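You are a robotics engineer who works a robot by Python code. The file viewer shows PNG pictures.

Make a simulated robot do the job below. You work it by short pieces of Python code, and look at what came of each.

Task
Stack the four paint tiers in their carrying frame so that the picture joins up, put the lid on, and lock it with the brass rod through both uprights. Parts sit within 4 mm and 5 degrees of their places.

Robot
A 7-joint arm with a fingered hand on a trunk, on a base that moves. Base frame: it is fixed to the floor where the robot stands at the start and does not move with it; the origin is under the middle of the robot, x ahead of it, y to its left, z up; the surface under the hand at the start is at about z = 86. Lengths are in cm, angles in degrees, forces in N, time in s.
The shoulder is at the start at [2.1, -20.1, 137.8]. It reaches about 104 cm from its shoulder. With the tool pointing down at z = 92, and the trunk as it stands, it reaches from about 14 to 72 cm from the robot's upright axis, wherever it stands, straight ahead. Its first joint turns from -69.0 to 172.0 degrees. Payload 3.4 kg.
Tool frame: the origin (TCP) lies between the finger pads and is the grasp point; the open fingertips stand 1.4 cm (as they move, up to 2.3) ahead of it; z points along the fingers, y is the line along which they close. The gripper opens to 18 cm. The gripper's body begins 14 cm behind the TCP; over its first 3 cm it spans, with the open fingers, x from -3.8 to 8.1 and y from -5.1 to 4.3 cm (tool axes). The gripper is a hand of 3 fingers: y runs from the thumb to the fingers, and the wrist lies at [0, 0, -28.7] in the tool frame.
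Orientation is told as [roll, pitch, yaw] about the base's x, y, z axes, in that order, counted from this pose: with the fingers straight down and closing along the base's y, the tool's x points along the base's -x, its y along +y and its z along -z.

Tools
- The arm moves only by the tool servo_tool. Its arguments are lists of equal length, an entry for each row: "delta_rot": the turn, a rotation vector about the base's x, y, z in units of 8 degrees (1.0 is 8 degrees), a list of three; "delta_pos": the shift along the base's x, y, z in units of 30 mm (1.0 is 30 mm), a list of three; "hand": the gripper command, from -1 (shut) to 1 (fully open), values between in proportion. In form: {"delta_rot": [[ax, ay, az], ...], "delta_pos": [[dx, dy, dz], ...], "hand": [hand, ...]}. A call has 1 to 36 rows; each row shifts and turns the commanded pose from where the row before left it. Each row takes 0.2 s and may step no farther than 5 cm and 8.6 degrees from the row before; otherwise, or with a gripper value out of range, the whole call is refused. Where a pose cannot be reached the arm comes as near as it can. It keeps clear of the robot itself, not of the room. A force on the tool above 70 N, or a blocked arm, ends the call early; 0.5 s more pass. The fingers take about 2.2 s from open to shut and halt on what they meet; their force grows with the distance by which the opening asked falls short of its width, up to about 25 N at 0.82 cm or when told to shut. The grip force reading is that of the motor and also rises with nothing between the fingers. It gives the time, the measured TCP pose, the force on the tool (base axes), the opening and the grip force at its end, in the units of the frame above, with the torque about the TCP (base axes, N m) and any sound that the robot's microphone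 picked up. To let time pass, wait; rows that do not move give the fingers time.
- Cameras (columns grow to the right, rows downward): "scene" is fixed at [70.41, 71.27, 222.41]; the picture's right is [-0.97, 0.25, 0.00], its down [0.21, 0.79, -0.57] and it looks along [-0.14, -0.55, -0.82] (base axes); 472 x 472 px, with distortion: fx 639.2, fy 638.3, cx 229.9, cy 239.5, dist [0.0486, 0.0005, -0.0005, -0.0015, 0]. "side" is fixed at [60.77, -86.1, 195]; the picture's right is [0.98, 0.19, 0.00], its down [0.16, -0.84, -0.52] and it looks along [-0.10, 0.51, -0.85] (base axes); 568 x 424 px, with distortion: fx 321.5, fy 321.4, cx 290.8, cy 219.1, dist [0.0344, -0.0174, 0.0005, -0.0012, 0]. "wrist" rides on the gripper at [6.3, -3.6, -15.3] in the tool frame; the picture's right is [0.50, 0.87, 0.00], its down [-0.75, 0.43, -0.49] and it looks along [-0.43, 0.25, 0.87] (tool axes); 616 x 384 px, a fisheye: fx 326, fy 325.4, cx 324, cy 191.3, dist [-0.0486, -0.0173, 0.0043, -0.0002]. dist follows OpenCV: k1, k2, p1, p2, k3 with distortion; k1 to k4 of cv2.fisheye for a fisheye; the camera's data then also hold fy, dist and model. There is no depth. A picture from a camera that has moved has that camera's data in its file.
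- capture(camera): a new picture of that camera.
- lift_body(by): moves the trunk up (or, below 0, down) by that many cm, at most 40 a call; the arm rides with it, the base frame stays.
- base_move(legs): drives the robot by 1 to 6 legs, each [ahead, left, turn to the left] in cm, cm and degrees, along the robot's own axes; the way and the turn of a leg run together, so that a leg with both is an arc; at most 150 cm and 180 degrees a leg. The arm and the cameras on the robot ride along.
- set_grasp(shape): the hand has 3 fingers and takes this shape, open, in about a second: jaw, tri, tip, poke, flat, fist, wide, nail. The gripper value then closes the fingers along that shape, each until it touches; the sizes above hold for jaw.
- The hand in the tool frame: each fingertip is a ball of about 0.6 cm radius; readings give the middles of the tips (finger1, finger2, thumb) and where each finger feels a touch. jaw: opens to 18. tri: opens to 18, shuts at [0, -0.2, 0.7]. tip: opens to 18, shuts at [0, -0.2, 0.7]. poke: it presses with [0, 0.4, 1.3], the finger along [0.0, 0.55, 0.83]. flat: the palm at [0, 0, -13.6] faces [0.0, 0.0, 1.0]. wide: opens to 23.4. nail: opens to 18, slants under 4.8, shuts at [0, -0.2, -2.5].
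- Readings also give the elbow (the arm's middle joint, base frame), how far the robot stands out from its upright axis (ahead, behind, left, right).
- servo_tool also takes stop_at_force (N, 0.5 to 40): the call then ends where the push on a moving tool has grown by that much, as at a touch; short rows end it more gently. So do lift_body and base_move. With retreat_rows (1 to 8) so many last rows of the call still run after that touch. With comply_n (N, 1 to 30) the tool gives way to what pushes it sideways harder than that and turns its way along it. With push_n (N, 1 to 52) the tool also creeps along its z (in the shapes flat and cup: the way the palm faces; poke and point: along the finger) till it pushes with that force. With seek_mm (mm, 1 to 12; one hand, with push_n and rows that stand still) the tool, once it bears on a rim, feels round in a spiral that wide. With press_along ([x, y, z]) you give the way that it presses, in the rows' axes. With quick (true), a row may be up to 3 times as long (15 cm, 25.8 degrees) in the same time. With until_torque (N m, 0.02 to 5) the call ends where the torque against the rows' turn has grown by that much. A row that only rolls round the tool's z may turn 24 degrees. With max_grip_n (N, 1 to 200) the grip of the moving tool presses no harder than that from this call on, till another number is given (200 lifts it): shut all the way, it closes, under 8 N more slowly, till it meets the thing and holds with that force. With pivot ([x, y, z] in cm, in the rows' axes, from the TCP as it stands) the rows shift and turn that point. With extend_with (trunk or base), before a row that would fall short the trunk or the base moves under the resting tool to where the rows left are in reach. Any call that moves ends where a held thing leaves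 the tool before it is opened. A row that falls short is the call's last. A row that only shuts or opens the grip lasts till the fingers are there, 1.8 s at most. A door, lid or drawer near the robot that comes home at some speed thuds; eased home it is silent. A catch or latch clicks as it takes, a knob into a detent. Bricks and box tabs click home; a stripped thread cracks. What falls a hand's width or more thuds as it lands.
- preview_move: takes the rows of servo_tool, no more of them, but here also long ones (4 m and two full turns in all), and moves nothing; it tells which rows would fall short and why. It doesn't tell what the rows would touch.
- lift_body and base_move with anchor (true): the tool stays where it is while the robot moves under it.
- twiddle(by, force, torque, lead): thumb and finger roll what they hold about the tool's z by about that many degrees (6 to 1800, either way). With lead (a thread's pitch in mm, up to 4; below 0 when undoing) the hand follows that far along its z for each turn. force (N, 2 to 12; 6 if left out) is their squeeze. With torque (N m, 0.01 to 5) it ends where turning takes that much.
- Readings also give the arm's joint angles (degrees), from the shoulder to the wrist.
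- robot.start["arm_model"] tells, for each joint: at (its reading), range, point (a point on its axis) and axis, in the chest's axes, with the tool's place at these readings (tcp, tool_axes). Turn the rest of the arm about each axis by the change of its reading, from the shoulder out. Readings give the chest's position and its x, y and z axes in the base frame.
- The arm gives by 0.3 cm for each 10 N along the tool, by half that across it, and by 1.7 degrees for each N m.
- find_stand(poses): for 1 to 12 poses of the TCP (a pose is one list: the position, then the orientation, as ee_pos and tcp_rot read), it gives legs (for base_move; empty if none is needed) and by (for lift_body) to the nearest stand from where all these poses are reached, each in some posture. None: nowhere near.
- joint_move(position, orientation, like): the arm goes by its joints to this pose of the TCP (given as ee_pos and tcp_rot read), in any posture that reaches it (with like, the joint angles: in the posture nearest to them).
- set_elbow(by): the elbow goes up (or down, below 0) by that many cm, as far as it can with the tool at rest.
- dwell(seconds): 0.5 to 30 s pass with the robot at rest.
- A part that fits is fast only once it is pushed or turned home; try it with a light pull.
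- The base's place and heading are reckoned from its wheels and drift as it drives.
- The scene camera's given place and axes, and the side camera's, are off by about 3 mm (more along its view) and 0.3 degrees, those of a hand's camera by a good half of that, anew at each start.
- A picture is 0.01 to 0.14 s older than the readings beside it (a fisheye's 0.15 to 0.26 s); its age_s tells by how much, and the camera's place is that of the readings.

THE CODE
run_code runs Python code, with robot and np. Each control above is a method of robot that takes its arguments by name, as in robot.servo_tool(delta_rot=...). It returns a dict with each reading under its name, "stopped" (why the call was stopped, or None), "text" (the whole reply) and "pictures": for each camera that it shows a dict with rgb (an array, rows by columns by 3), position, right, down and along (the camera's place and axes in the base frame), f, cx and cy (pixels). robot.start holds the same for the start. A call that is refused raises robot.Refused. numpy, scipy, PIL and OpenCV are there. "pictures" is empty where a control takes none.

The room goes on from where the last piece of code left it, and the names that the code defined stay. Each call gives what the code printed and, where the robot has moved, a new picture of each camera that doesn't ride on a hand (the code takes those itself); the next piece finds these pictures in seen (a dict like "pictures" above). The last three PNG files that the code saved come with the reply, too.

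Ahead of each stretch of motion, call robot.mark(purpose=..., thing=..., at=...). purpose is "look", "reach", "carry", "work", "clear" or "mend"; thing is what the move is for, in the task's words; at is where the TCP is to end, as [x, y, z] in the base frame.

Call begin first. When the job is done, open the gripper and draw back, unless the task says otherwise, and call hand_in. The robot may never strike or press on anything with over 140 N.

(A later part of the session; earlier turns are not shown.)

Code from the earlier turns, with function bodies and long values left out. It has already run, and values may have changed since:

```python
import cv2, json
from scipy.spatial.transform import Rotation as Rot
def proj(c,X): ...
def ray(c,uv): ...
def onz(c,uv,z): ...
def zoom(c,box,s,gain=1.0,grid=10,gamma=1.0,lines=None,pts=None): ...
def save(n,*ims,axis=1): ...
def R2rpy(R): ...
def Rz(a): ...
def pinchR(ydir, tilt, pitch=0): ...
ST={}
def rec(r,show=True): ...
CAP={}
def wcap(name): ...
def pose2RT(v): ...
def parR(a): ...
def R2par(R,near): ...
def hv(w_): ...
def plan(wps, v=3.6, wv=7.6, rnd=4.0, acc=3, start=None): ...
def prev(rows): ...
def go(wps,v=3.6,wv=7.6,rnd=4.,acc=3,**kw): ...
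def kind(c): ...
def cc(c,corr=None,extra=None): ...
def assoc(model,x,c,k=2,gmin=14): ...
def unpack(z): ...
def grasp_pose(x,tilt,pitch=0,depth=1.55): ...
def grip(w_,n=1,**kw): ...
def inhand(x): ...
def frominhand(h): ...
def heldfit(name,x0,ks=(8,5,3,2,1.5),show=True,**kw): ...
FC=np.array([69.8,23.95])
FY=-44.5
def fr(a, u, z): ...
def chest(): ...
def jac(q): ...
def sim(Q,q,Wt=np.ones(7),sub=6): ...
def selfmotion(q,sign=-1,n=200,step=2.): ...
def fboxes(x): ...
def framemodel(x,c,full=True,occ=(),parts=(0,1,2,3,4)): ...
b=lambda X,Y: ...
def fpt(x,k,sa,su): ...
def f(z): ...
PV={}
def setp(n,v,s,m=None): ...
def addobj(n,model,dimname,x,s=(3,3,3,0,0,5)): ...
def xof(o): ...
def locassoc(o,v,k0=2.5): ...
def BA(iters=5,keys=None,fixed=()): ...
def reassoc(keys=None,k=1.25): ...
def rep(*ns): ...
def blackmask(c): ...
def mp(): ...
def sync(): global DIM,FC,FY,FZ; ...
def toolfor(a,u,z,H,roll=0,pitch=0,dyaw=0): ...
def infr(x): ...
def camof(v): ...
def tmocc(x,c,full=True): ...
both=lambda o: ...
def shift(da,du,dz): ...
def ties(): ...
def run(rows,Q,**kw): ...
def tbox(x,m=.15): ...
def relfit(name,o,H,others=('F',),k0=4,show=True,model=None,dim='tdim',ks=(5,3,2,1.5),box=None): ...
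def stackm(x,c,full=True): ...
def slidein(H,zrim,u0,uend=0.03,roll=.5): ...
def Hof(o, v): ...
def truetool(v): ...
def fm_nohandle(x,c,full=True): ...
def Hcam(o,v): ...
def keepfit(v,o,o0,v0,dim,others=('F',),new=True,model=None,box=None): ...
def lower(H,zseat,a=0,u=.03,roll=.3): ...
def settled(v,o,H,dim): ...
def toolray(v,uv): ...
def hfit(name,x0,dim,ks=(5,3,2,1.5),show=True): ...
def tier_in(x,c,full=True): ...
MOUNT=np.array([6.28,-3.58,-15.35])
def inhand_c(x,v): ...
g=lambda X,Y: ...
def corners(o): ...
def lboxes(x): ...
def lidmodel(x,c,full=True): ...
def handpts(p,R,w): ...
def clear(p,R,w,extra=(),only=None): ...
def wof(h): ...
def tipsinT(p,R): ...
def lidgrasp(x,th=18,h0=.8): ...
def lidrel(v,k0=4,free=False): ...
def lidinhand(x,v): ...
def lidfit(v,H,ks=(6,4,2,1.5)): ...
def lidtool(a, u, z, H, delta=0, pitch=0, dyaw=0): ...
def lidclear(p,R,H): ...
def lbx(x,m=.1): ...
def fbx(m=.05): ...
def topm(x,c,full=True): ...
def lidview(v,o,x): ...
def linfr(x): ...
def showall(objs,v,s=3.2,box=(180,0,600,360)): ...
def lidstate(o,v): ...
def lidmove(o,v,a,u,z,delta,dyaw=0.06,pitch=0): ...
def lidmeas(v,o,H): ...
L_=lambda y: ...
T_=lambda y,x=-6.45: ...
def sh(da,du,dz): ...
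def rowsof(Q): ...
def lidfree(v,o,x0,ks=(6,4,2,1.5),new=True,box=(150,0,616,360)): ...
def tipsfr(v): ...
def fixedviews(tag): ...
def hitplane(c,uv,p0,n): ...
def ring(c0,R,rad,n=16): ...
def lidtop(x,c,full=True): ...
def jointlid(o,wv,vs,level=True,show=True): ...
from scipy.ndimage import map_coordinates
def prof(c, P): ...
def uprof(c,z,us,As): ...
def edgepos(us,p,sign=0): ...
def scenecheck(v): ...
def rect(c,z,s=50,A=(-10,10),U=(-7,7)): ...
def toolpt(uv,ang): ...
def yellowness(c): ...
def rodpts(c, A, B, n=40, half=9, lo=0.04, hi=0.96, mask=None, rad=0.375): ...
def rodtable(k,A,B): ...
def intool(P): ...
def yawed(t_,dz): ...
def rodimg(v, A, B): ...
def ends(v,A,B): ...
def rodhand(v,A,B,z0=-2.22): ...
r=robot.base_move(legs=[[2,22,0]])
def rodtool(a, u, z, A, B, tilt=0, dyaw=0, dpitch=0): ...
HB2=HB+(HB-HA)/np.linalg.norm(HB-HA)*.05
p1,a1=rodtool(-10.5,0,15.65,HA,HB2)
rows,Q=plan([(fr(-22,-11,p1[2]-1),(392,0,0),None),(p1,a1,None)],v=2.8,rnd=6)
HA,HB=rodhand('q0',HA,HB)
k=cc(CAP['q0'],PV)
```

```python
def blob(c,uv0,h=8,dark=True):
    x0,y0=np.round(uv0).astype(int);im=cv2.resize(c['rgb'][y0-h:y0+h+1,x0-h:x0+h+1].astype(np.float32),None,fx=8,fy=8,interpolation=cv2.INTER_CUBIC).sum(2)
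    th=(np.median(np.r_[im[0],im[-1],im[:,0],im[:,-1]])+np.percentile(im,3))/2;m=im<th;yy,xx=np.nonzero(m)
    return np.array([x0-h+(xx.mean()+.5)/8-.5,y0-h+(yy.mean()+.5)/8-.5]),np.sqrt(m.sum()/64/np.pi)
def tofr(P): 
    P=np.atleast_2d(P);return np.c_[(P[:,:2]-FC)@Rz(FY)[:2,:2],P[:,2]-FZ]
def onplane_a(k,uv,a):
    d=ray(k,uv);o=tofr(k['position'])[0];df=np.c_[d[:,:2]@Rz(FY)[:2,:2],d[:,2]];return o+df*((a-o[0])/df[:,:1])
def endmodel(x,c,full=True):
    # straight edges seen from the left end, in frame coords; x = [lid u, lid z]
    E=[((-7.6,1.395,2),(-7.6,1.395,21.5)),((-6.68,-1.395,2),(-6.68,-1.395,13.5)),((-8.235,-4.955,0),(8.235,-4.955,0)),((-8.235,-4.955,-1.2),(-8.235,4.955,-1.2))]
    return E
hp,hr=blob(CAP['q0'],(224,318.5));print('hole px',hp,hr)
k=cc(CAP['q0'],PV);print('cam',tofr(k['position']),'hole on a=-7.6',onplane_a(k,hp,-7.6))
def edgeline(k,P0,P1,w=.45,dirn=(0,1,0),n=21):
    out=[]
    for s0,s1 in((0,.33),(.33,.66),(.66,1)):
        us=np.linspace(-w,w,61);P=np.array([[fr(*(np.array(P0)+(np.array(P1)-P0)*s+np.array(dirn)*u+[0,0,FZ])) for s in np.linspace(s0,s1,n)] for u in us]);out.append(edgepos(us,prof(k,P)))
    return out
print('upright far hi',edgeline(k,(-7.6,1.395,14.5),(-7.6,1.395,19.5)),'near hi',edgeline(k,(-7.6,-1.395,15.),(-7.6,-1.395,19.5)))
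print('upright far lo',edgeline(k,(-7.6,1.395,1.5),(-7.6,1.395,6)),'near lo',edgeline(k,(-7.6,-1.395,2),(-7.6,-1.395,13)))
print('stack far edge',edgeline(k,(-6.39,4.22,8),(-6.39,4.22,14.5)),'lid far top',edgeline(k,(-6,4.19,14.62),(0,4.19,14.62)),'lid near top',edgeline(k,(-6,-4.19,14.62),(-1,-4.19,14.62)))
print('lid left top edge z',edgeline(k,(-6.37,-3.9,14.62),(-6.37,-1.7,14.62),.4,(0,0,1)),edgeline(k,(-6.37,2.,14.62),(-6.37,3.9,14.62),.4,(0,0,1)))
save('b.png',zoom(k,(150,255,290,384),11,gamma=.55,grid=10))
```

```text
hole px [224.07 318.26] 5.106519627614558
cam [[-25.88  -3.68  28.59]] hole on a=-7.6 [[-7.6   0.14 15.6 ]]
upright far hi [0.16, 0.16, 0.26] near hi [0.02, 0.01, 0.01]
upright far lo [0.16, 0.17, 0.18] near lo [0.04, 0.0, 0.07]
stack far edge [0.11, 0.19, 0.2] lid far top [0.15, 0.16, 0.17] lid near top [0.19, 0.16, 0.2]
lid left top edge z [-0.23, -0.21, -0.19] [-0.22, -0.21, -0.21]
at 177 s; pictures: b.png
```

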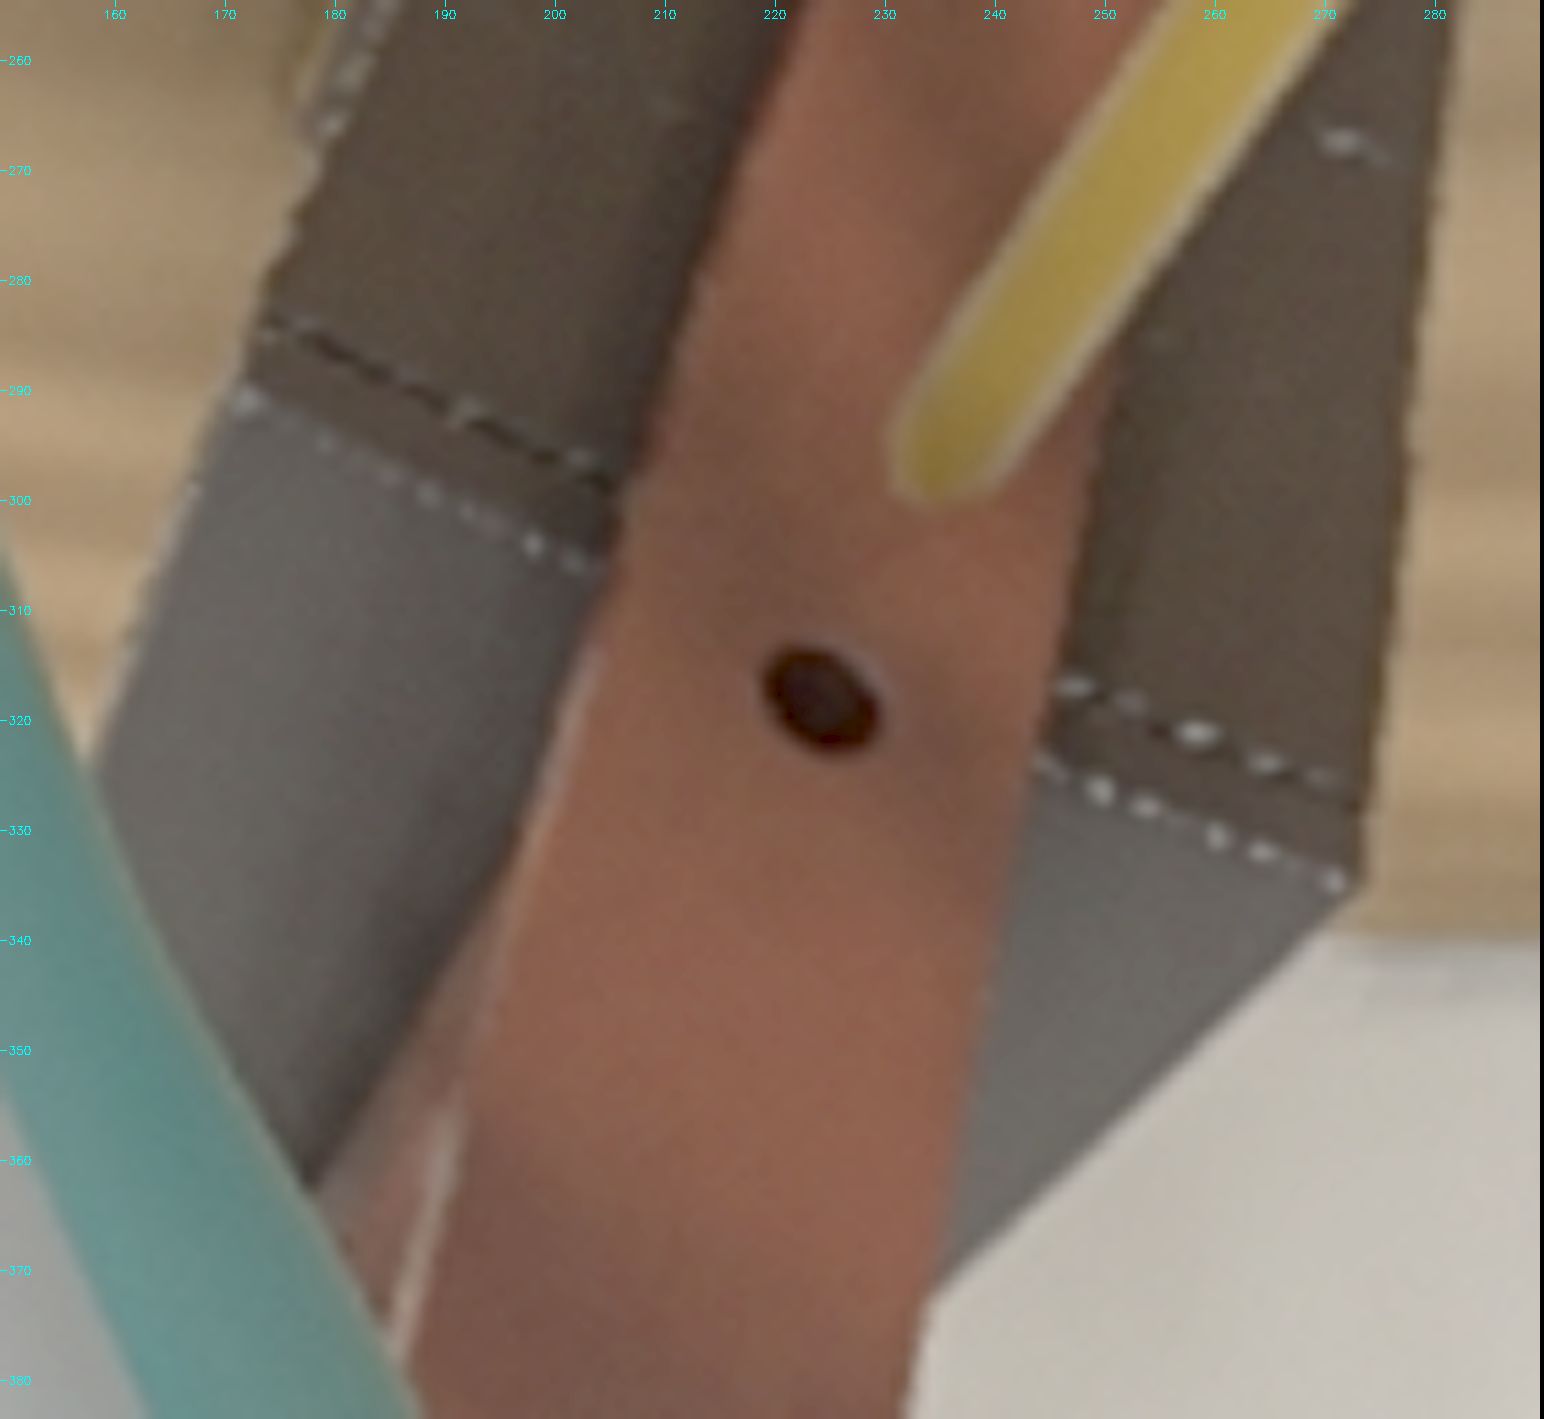

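```python
HA[2]=-2.22;HB[2]=-2.29;HB[0]=-9.45;HA,HB=rodhand('q0',HA,HB)
def rodfr(v,A,B):
    c=CAP[v];k=cc(c,PV);o=k['position']-c['tR']@MOUNT;return o+c['tR']@A,o+c['tR']@B
WA,WB=rodfr('q0',HA,HB);print('tail,tip',tofr([WA,WB]).round(2),'dir',np.degrees(np.arctan2(*(tofr(WB)-tofr(WA))[0,[1,0]])).round(2),np.degrees(np.arctan2(*(tofr(WB)-tofr(WA))[0,[2,0]])).round(2))
def lineoff(k,a0,a1,z,u0,w=1.2,ch='Y'):
    us=np.linspace(-w,w,81)+u0;p=uprof(k,z,us,np.linspace(a0,a1,15));y=((p[:,0]+p[:,1])/2-p[:,2])/(p.sum(1)/3+20);y=y-np.interp(us,[us[0],us[-1]],[y[:6].mean(),y[-6:].mean()]);wt=np.clip(y-.4*y.max(),0,None);return round(float((us*wt).sum()/wt.sum()),2)
kS,kD=cc(CAP['Sq0'],PV),cc(CAP['Dq0'],PV)
print('scene u at z=15.68:',lineoff(kS,-13.2,-11.8,15.68,0,.9),lineoff(kS,-26.5,-24,15.68,0,.9))
print('side u at z=15.68:',lineoff(kD,-13.5,-11,15.68,0,1.8),lineoff(kD,-17,-14.5,15.68,0,1.8))
hpD,_=blob(CAP['Dq0'],proj(kD,fr(7.6,0,FZ+15.68)[None])[0],2);d=ray(kD,hpD);print('side: far hole',hpD,proj(kD,fr(7.6,0,FZ+15.68)[None]),tofr(onz(kD,hpD,FZ+15.68)))
print('side: bar top',[round(edgepos(np.linspace(u0-.8,u0+.8,41),uprof(kD,z,np.linspace(u0-.8,u0+.8,41),np.linspace(-5,0,15)))-u0,2) for z,u0 in((14.62,4.19),(13.92,-4.2),(23.65,.925),(22.49,-.925))])
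```

```text
q0 n 27 A [10.42  0.03 -2.22] B [-9.45 -0.83 -2.29] y at pinch -0.422 tip slip 0.24 width near/far 0.656 0.502
tail,tip [[-30.17  -0.2   15.47]
 [-10.28  -0.11  15.57]] dir 0.25 0.29
scene u at z=15.68: -0.22 -0.28
side u at z=15.68: -0.21 -0.3
side: far hole [375.48 125.12] [[376.04 125.6 ]] [[ 7.27  0.   15.68]]
side: bar top [0.09, 0.01, -0.05, 0.09]
at 177 s; pictures: none, as the robot has not moved
```

```python
an=R2par(ST['R'],ST['yd'])
go([(shift(2.0,.27,.05),an+[-.2,0,0],None)],v=.8,acc=2,max_grip_n=5)
def rodcheck(v,ta=None):
    global HA,HB
    wcap(v);fixedviews(v);HA,HB=rodhand(v,HA,HB);k=cc(CAP[v],PV);WA,WB=rodfr(v,HA,HB);T=tofr([WA,WB]);print('tail,tip',T.round(2),'yaw',np.degrees(np.arctan2(*(T[1]-T[0])[[1,0]])).round(2),'pitch',np.degrees(np.arctan2(*(T[1]-T[0])[[2,0]])).round(2))
    print('upright far',edgeline(k,(-7.6,1.395,14.5),(-7.6,1.395,17.5)),'lid far',edgeline(k,(-6,4.19,14.62),(-2,4.19,14.62)),'lid near',edgeline(k,(-6,-4.19,14.62),(-2,-4.19,14.62)),'lid left',edgeline(k,(-6.37,2.,14.62),(-6.37,3.9,14.62),.5,(0,0,1)))
    kS,kD=cc(CAP['S'+v],PV),cc(CAP['D'+v],PV);a_=min(T[1,0],-8)
    print('scene',lineoff(kS,a_-2.6,a_-1.2,15.68,0,.9),lineoff(kS,T[0,0]+2.5,T[0,0]+5,15.68,0,.9),'side',lineoff(kD,a_-4,a_-2,15.68,0,1.8))
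    uv=proj(k,fr(-7.6,0,FZ+15.68)[None])[0].astype(int)
    save('b.png',zoom(k,(max(uv[0]-60,0),uv[1]-70,uv[0]+70,min(uv[1]+50,384)),8,gamma=.55,grid=10),zoom(kS,(180,385,300,472),6,gamma=.7))
    return k
k=rodcheck('q1')
```

```text
t 178.3 stop None p [57.7, 37.09, 100.6] rpy [0.3, 0.1, -41.9] F [-0.6, 0.5, -0.3] T [0.0, 0.0, -0.01] w 0.45 g 5.2
  tips [[0.51, 0.33, -2.59], [-0.49, 0.43, -2.37], [0.05, -0.99, -2.66]] q [89.0, 4.3, -79.8, 76.1, -95.3, 98.8, -157.2] elbow [48.62, 2.65, 124.28]
   {'touch': [[0.2, 0.12, -2.22], [-0.2, 0.14, -2.12], [-0.05, -0.72, -2.36]], "joints allow a turn about the tool's z of": [330.0, -10.0]}
  err [ 0.01  0.02 -0.06] [0.  0.  0.2] meas-cmd [ 0.08 -0.12 -0.07]
q1 n 27 A [10.42  0.02 -2.22] B [-9.45 -0.83 -2.29] y at pinch -0.428 tip slip 0.22 width near/far 0.657 0.492
tail,tip [[-28.29   0.09  15.54]
 [ -8.4    0.13  15.57]] yaw 0.1 pitch 0.09
upright far [0.13, 0.14, 0.13] lid far [0.04, 0.07, 0.07] lid near [0.17, 0.16, 0.15] lid left [-0.28, -0.3, -0.3]
scene 0.05 0.16 side -0.01
at 178 s; pictures: scene, side, b.png
```

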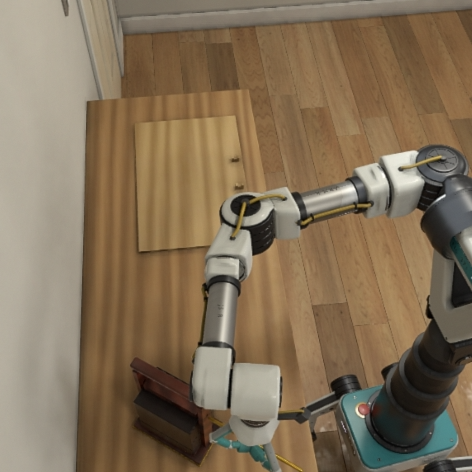

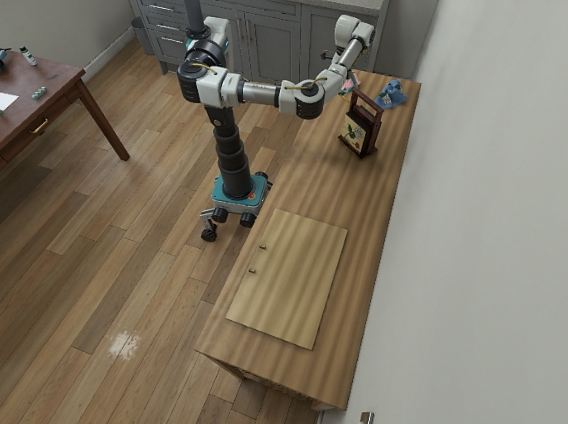

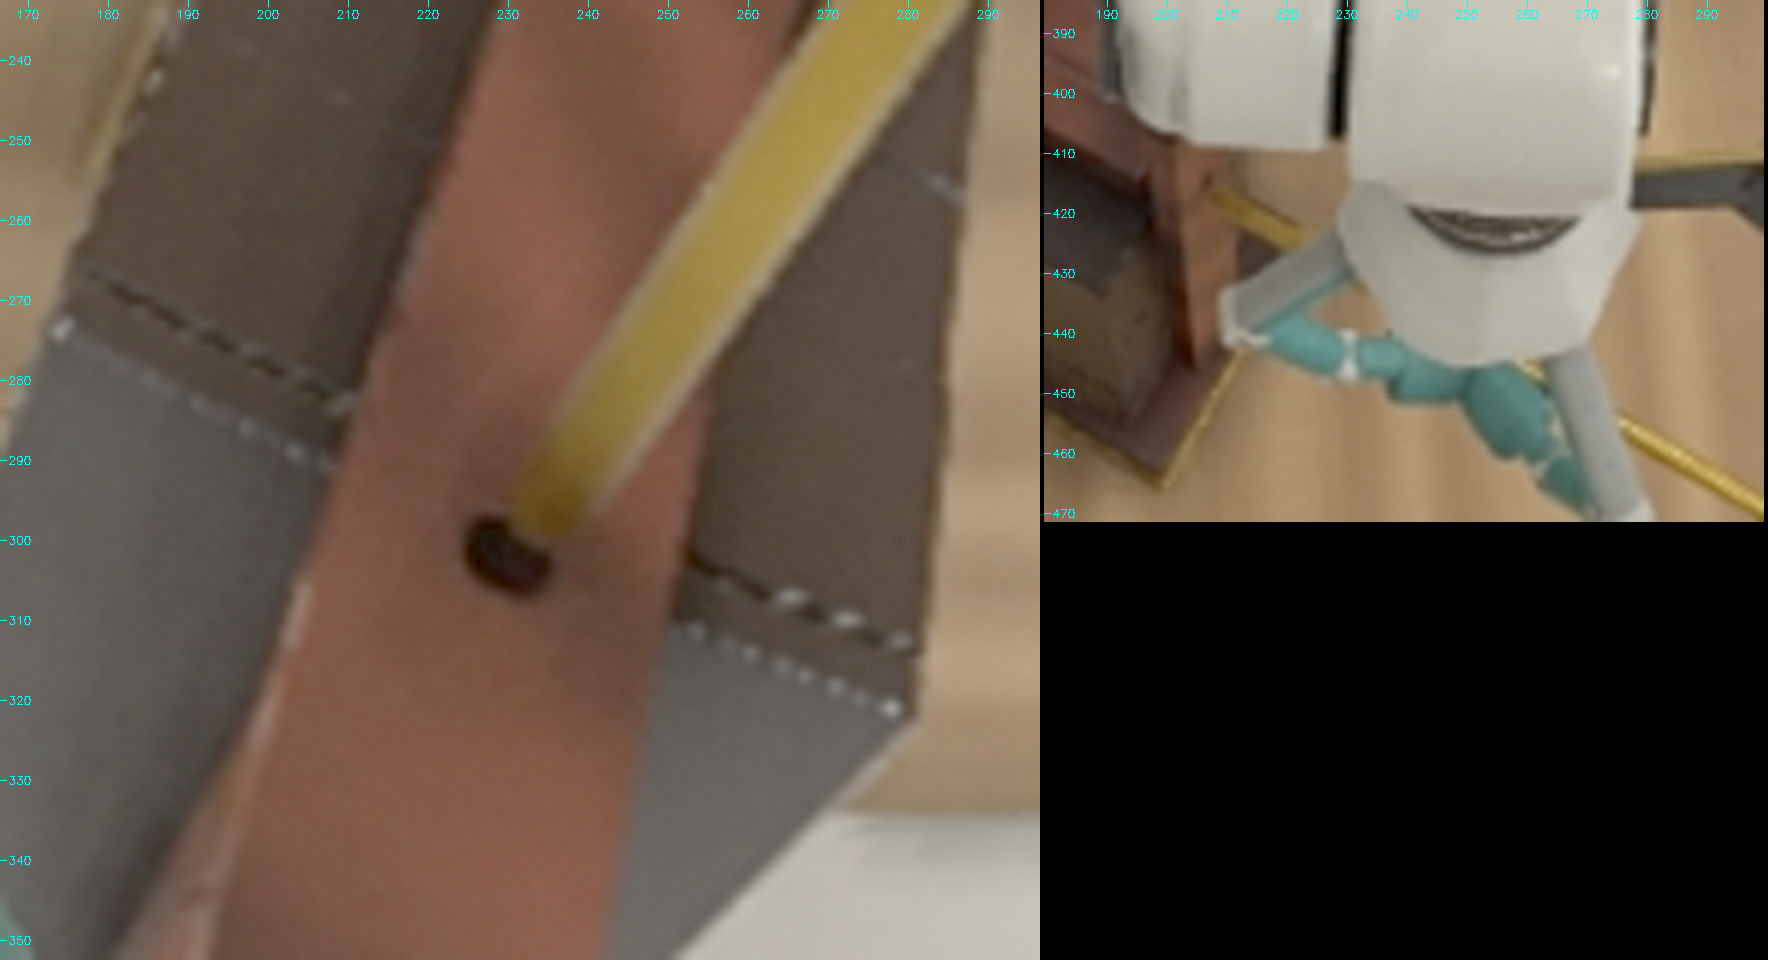

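```python
robot.mark(purpose='work',thing='brass rod',at=shift(7.3,0,0).round(1).tolist())
go([(shift(3.2,-.02,.04),None,None)],v=.3,acc=1,max_grip_n=5,stop_at_force=2.5)
def rodcheck2(v):
    global HA,HB
    wcap(v);fixedviews(v);c=CAP[v];k=cc(c,PV);Rt=c['tR'];o=k['position']-Rt@MOUNT
    WA,WB=rodfr(v,HA,HB);T=tofr([WA,WB]);f_=min(.96,(-8.2-T[0,0])/(T[1,0]-T[0,0]))
    for i in range(2):
        D=rodpts(k,o+Rt@HA,o+Rt@HB,hi=f_);d=ray(k,D[:,:2])@Rt;n=np.linalg.svd(d)[2][-1]
        HA=HA-np.array([0,1,0])*((HA-MOUNT)@n)/n[1];HB=HB-np.array([0,1,0])*((HB-MOUNT)@n)/n[1]
    WA,WB=rodfr(v,HA,HB);T=tofr([WA,WB]);print(len(D),'HA,HB',HA.round(2),HB.round(2),'tail,tip',T.round(2),'yaw',np.degrees(np.arctan2(*(T[1]-T[0])[[1,0]])).round(2))
    print('upright far',edgeline(k,(-7.6,1.395,14.5),(-7.6,1.395,17.5)),'lid far',edgeline(k,(-6,4.19,14.62),(-2,4.19,14.62)),'lid near',edgeline(k,(-6,-4.19,14.62),(-2,-4.19,14.62)))
    kS=cc(CAP['S'+v],PV);print('scene tail',lineoff(kS,T[0,0]+.8,T[0,0]+3,15.68,0,.9))
    save('b.png',zoom(k,(140,0,500,384),3.6,gamma=.55,grid=20),zoom(kS,(125,350,300,472),4,gamma=.7))
rodcheck2('q2')
```

```text
t 181.7 stop None p [59.91, 34.9, 100.72] rpy [0.2, 0.0, -42.0] F [0.9, -0.2, -0.3] T [0.02, -0.03, 0.0] w 0.45 g 5.1
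  tips [[0.51, 0.33, -2.59], [-0.49, 0.43, -2.37], [0.05, -0.99, -2.66]] q [89.3, 6.5, -79.7, 74.3, -95.3, 98.7, -161.1] elbow [48.93, 1.45, 124.66]
   {'touch': [[0.22, 0.06, -2.23], [-0.2, 0.14, -2.18], [0.0, -0.71, -2.25]], "joints allow a turn about the tool's z of": [330.0, -10.0]}
  err [-0.06  0.07  0.08] [-0.1 -0.1 -0.1] meas-cmd [ 0.02 -0.05  0.01]
26 HA,HB [10.42  0.2  -2.22] [-9.45 -0.96 -2.29] tail,tip [[-25.07   0.43  15.58]
 [ -5.17   0.12  15.65]] yaw -0.89
upright far [0.2, 0.2, 0.19] lid far [0.08, 0.08, 0.1] lid near [0.22, 0.21, 0.21]
scene tail 0.36
at 182 s; pictures: scene, side
```

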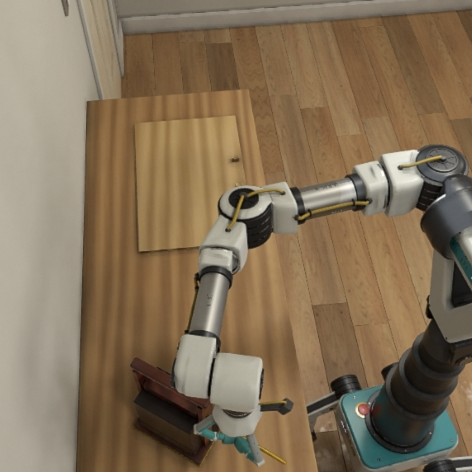

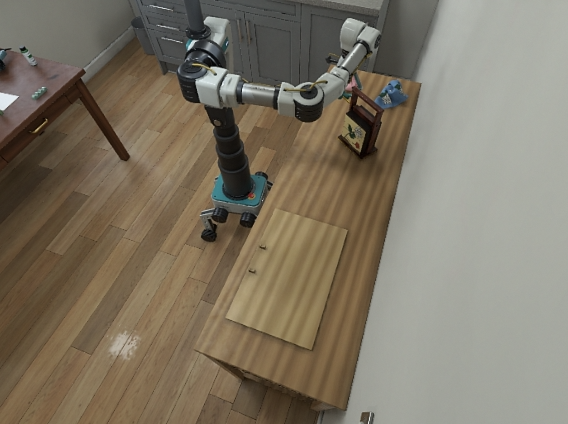

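```python
print('TCP a',tofr(ST['p']))
go([(shift(3.4,-.14,-.02),None,None)],v=.45,acc=1,max_grip_n=5,stop_at_force=2.5)
rodcheck2('q3')
k=cc(CAP['q3'],PV);save('c.png',zoom(k,(140,0,500,384),3.6,gamma=.55,grid=20))
```

```text
TCP a [[-14.73   0.64  13.53]]
t 184.0 stop None p [62.23, 32.52, 100.74] rpy [0.2, 0.0, -42.0] F [0.6, 0.4, -0.5] T [0.01, -0.03, -0.01] w 0.45 g 5.9
  tips [[0.51, 0.33, -2.59], [-0.49, 0.43, -2.37], [0.05, -0.99, -2.66]] q [89.4, 9.0, -79.7, 72.9, -95.3, 98.5, -165.0] elbow [49.19, -0.32, 124.63]
   {'touch': [[0.2, 0.07, -2.18], [-0.18, 0.09, -2.03], [-0.05, -0.74, -2.32]], "joints allow a turn about the tool's z of": [340.0, 0.0]}
  err [-0.01  0.1   0.04] [0. 0. 0.] meas-cmd [0.01 0.05 0.05]
22 HA,HB [10.42 -0.12 -2.22] [-9.45 -0.7  -2.29] tail,tip [[-21.73  -0.23  15.62]
 [ -1.86   0.04  15.69]] yaw 0.77
upright far [0.08, 0.13, 0.09] lid far [-0.43, -0.01, -0.0] lid near [-0.04, 0.05, 0.11]
scene tail -0.03
at 184 s; pictures: scene, side, c.png
```

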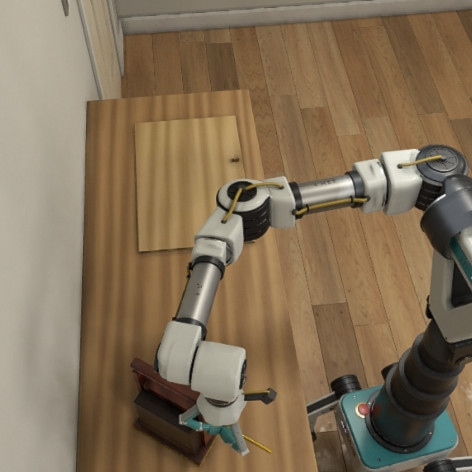

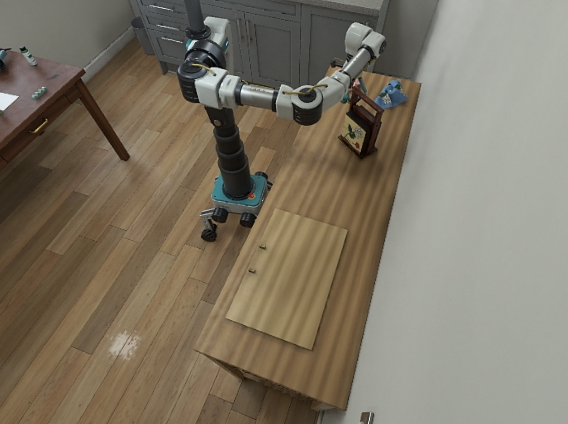

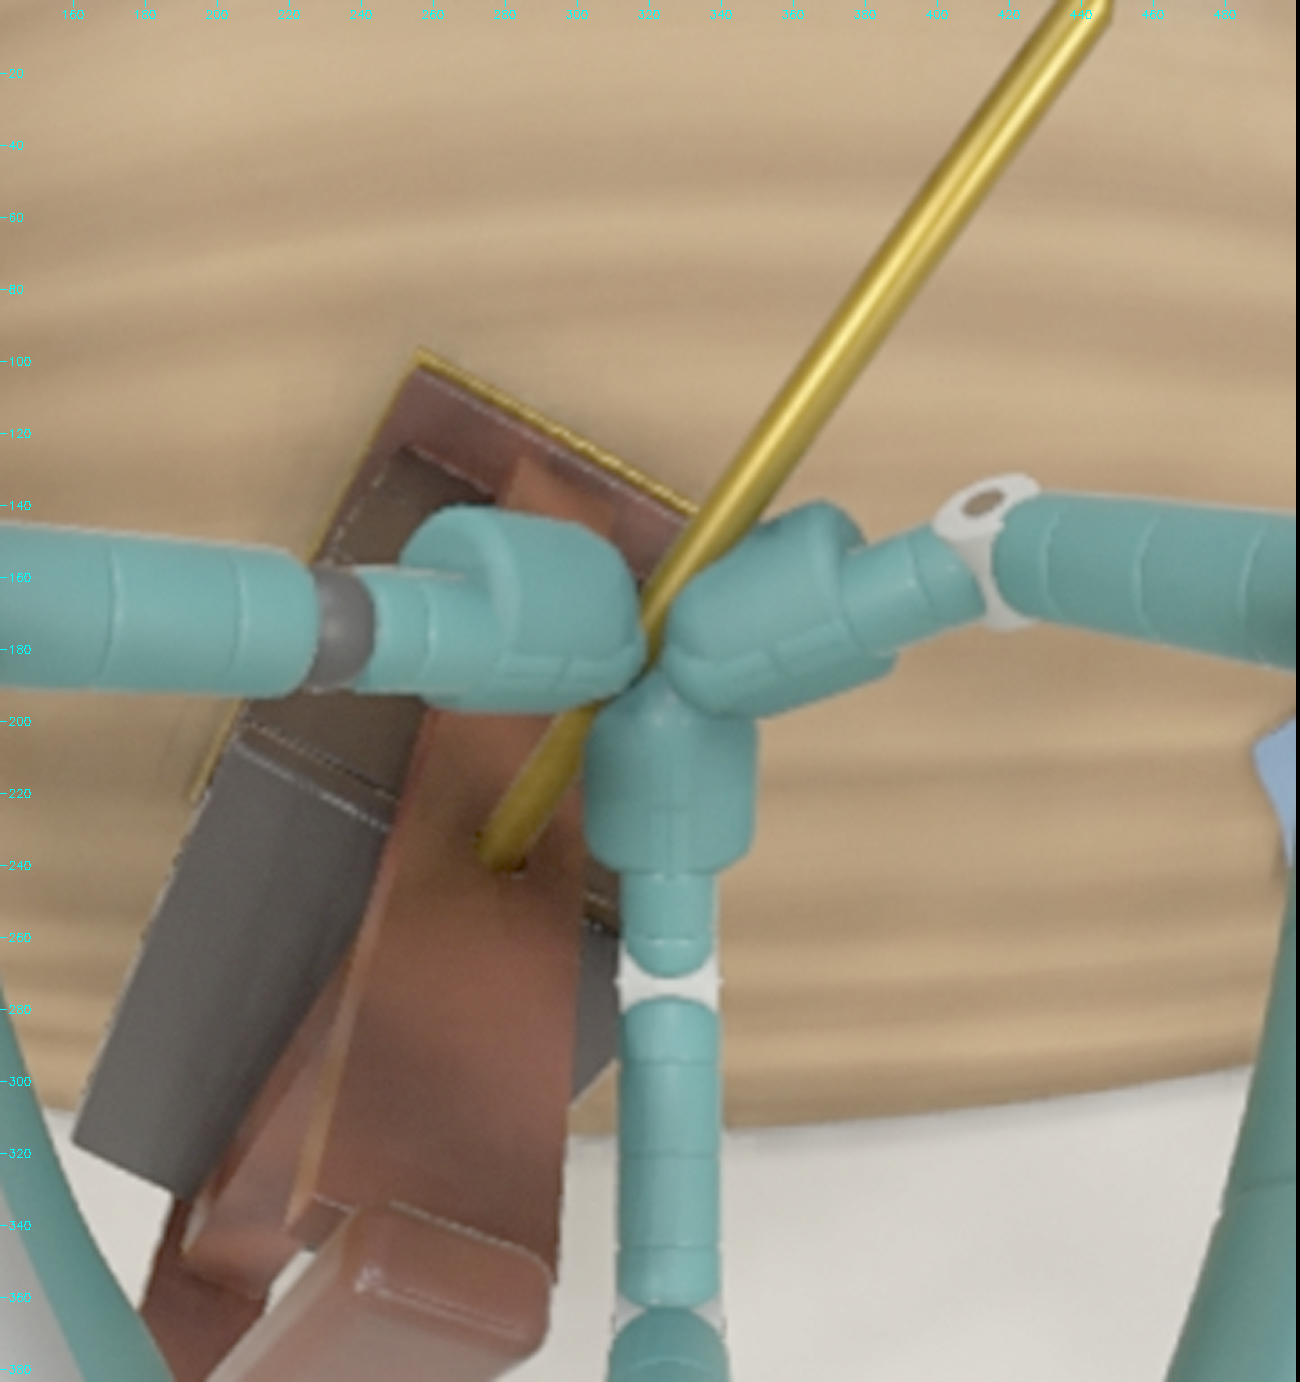

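```python
an=R2par(ST['R'],ST['yd']);an2=np.array([FY+450,0,0.]);p0=ST['p'].copy()
e2=p0+sh(-12.4,.55,-.95)
robot.mark(purpose='reach',thing='brass rod',at=e2.round(1).tolist())
K=[((0,0,0),0,0),((0,0,0),0,2.6),((0,0,0),0,2.6),((-.8,0,-.05),.1,2.6),((-2.6,-.04,-.2),.3,2.6),((-5.2,-.08,-.35),.5,2.6),((-7.9,-.12,-.55),.7,2.6),((-10.2,-.15,-.7),.9,2.6),((-11.7,-.12,-.85),1,2.6),((-12.3,.2,-.92),1,2.6),((-12.4,.55,-.95),1,0),((-12.4,.55,-.95),1,0),((-12.4,.55,-.95),1,0)]
Q=np.array([np.r_[p0+sh(*d_),an+(an2-an)*s_,hv(w_) if w_ else -1] for d_,s_,w_ in K])
run(rowsof(Q),Q,max_grip_n=5)
wcap('q4');fixedviews('q4');k=cc(CAP['q4'],PV);kS=cc(CAP['Sq4'],PV);kD=cc(CAP['Dq4'],PV)
save('b.png',zoom(k,(160,110,420,384),4.5,gamma=.6,grid=10))
save('c.png',zoom(kS,(125,350,330,472),5,gamma=.7),zoom(kD,(310,70,400,170),6,gamma=.7))
```

```text
t 187.6 stop None p [53.89, 41.4, 99.74] rpy [0.1, 0.0, -44.2] F [-0.6, 0.0, -0.3] T [0.02, 0.0, -0.02] w 0.0 g 4.9
  tips [[0.55, 0.48, -2.41], [-0.61, 0.43, -2.35], [0.03, -0.5, -2.29]] q [88.7, -1.0, -81.0, 76.5, -95.4, 98.1, -148.9] elbow [48.57, 6.65, 124.09]
   {'mean force': [-0.15, -0.2, 0.25], "joints allow a turn about the tool's z of": [320.0, -20.0]}
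  err [ 0.13 -0.2  -0.05] [0.25 0.1  0.  ] meas-cmd [ 0.13 -0.15  0.  ]
at 188 s; pictures: scene, side, b.png, c.png
```

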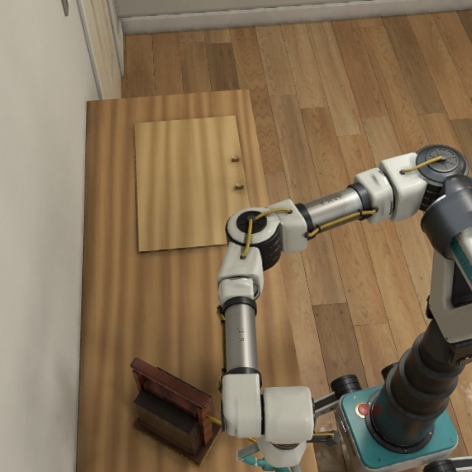

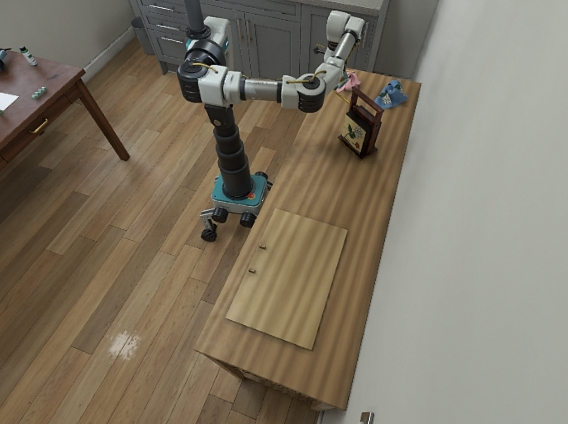

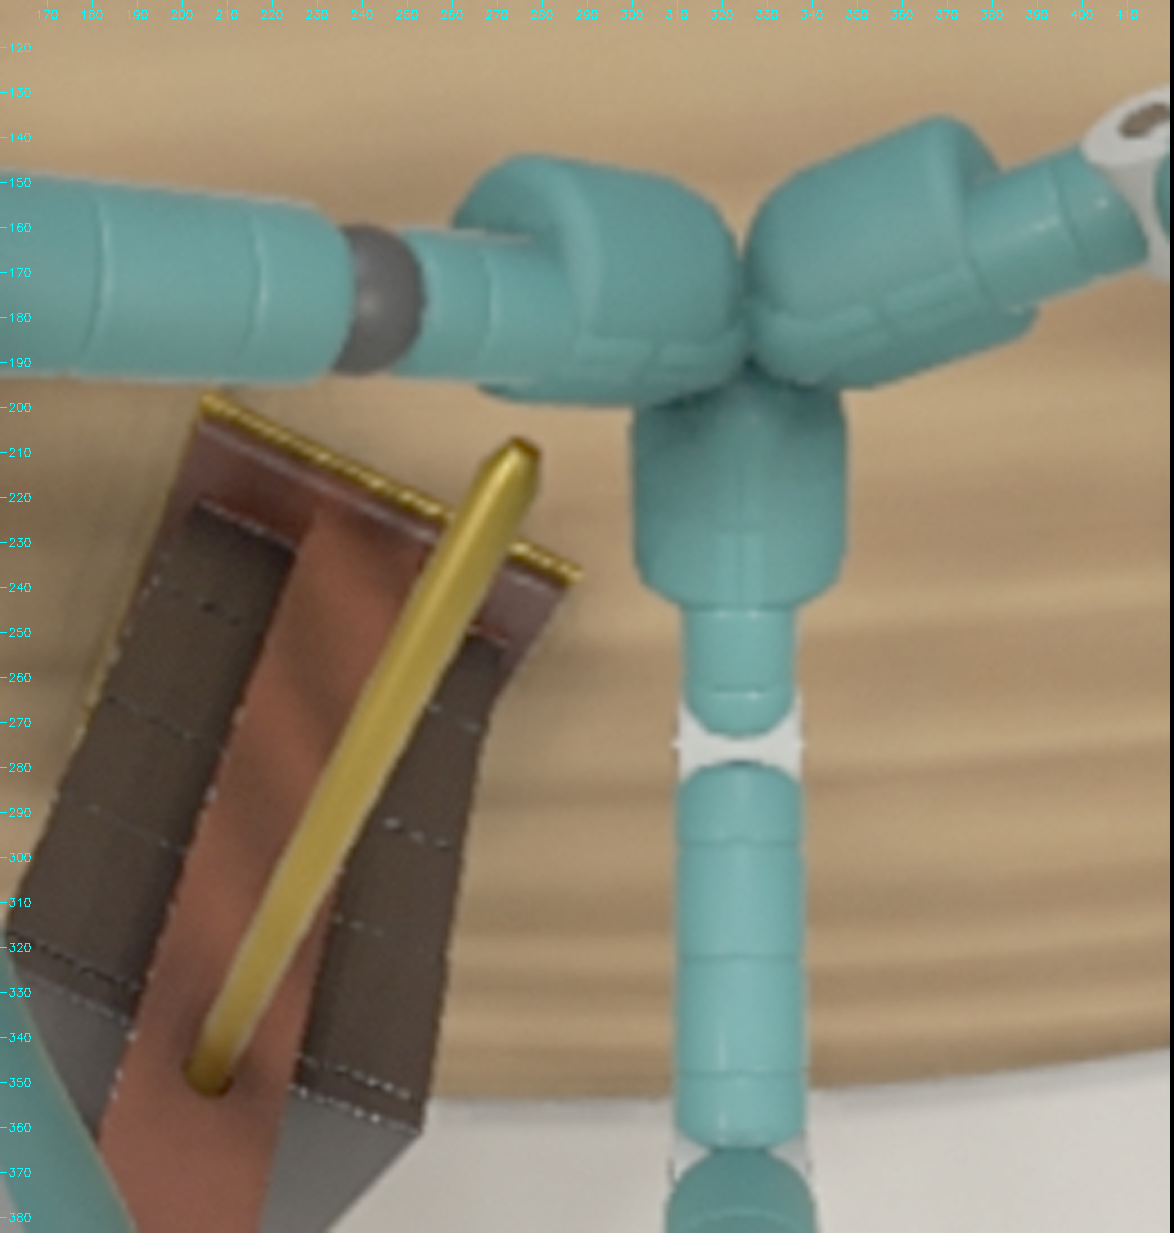

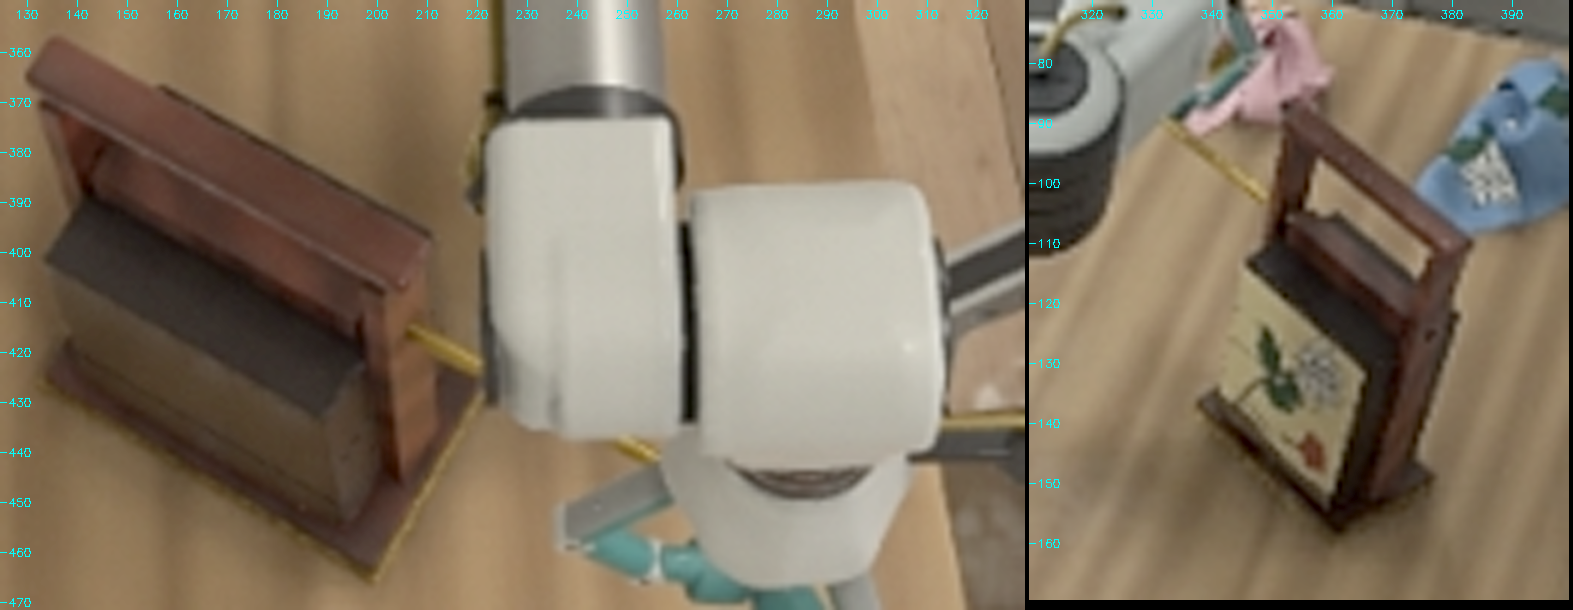

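```python
Rt=CAP['q4']['tR'];o=k['position']-Rt@MOUNT;print('virtual tcp',tofr(o),'reading',tofr(ST['p']),'thumb',tofr(ST['p']+Rt@CAP['q4']['tips'][2]))
tp=np.array([277.3,208.7])
for a_ in(-21.5,-21.73,-21.9): print(onplane_a(k,tp,a_).round(2))
print('hole',onplane_a(k,(206,348.5),-7.75))
print('scene',lineoff(kS,-10.8,-9,15.68,0,.9),lineoff(kS,-19.6,-18.4,15.68,0,.9),'side',lineoff(kD,-13,-11,15.68,0,1.8),lineoff(kD,-17,-15,15.68,0,1.8),lineoff(kD,-20.5,-18.5,15.68,0,1.8))
print('upright far',edgeline(k,(-7.6,1.395,14.5),(-7.6,1.395,17.5)))
save('b.png',zoom(k,(255,185,305,235),16,gamma=.7,grid=5))
```

```text
virtual tcp [[-23.5    0.95  12.45]] reading [[-23.58   1.07  12.55]] thumb [[-23.61   0.57  14.84]]
[[-21.5   -0.4   14.92]]
[[-21.73  -0.46  15.28]]
[[-21.9   -0.51  15.55]]
hole [[-7.75 -0.   15.66]]
scene -0.03 -0.29 side -0.36 -0.5 -0.46
upright far [0.03, -0.01, 0.0]
at 188 s; pictures: b.png
```

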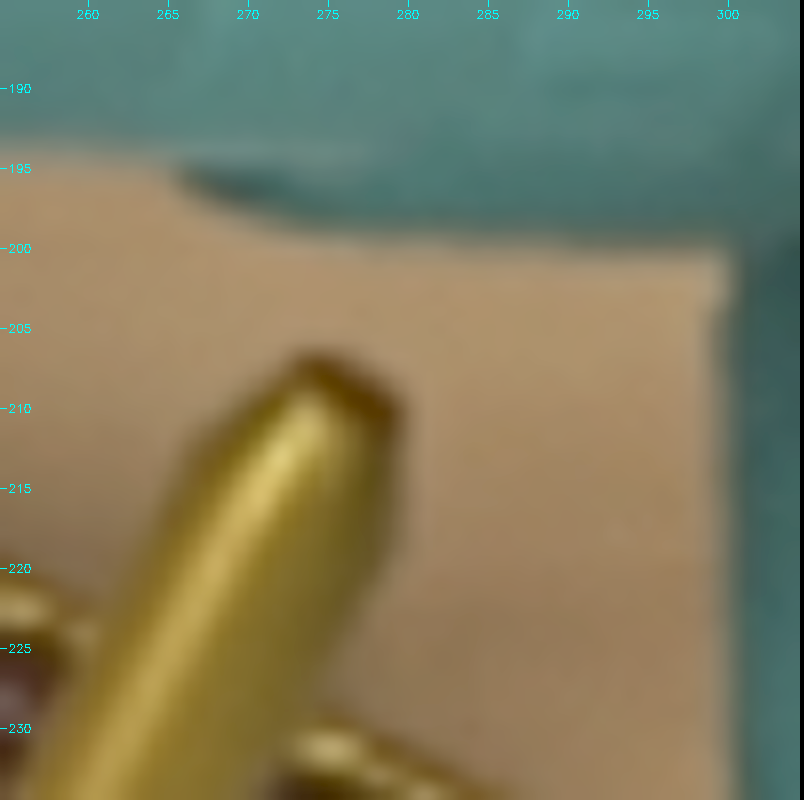

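```python
p0=ST['p'].copy();an=R2par(ST['R'],ST['yd'])
As=np.r_[0,.35,.75,1.1,1.45,np.arange(1.9,8.9,.5),np.arange(9.1,10.7,.27),np.arange(10.8,12.31,.375)]
U=np.interp(As,[0,1.,5.5,13],[0,-.2,.24,.24]);Z=np.interp(As,[0,1.,5.,13],[0,.12,.38,.38])
Q=np.array([np.r_[p0+sh(a_,u_,z_),an,-1] for a_,u_,z_ in zip(As,U,Z)]);print(len(Q),As[-1])
robot.mark(purpose='work',thing='brass rod',at=(p0+sh(12.8,.24,.38)).round(1).tolist())
r=run(rowsof(Q),Q,max_grip_n=5,stop_at_force=3)
wcap('q5');fixedviews('q5');k=cc(CAP['q5'],PV);kS=cc(CAP['Sq5'],PV);kD=cc(CAP['Dq5'],PV)
print('reading',tofr(ST['p']))
save('b.png',zoom(k,(140,80,420,384),4.,gamma=.6,grid=10))
save('c.png',zoom(kS,(110,345,260,472),6,gamma=.7),zoom(kD,(330,80,405,170),8,gamma=.7))
```

```text
30 12.3
t 191.5 stop stopped in row 17: the force on the tool changed by as much as was asked; the commanded pose now lies on the row's line, as far along as the tool got p [58.82, 36.84, 100.32] rpy [0.0, -0.1, -44.2] F [1.0, 1.3, 0.1] T [-0.04, -0.03, 0.0] w 0.0 g 4.6
  tips [[0.6, 0.28, -2.35], [-0.51, 0.42, -2.44], [0.01, -0.38, -2.47]] q [89.4, 4.1, -80.8, 73.6, -95.0, 98.1, -156.7] elbow [48.98, 3.2, 124.5]
   {"joints allow a turn about the tool's z of": [330.0, -10.0], 'stopped in row 17': "the force on the tool changed by as much as was asked; the commanded pose now lies on the row's line, as far along as the tool got"}
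  err [-4.02  3.88  0.2 ] [ 0.  -0.1 -0.1] meas-cmd [0. 0. 0.]
reading [[-16.87   1.27  13.13]]
at 192 s; pictures: scene, side, b.png, c.png
```

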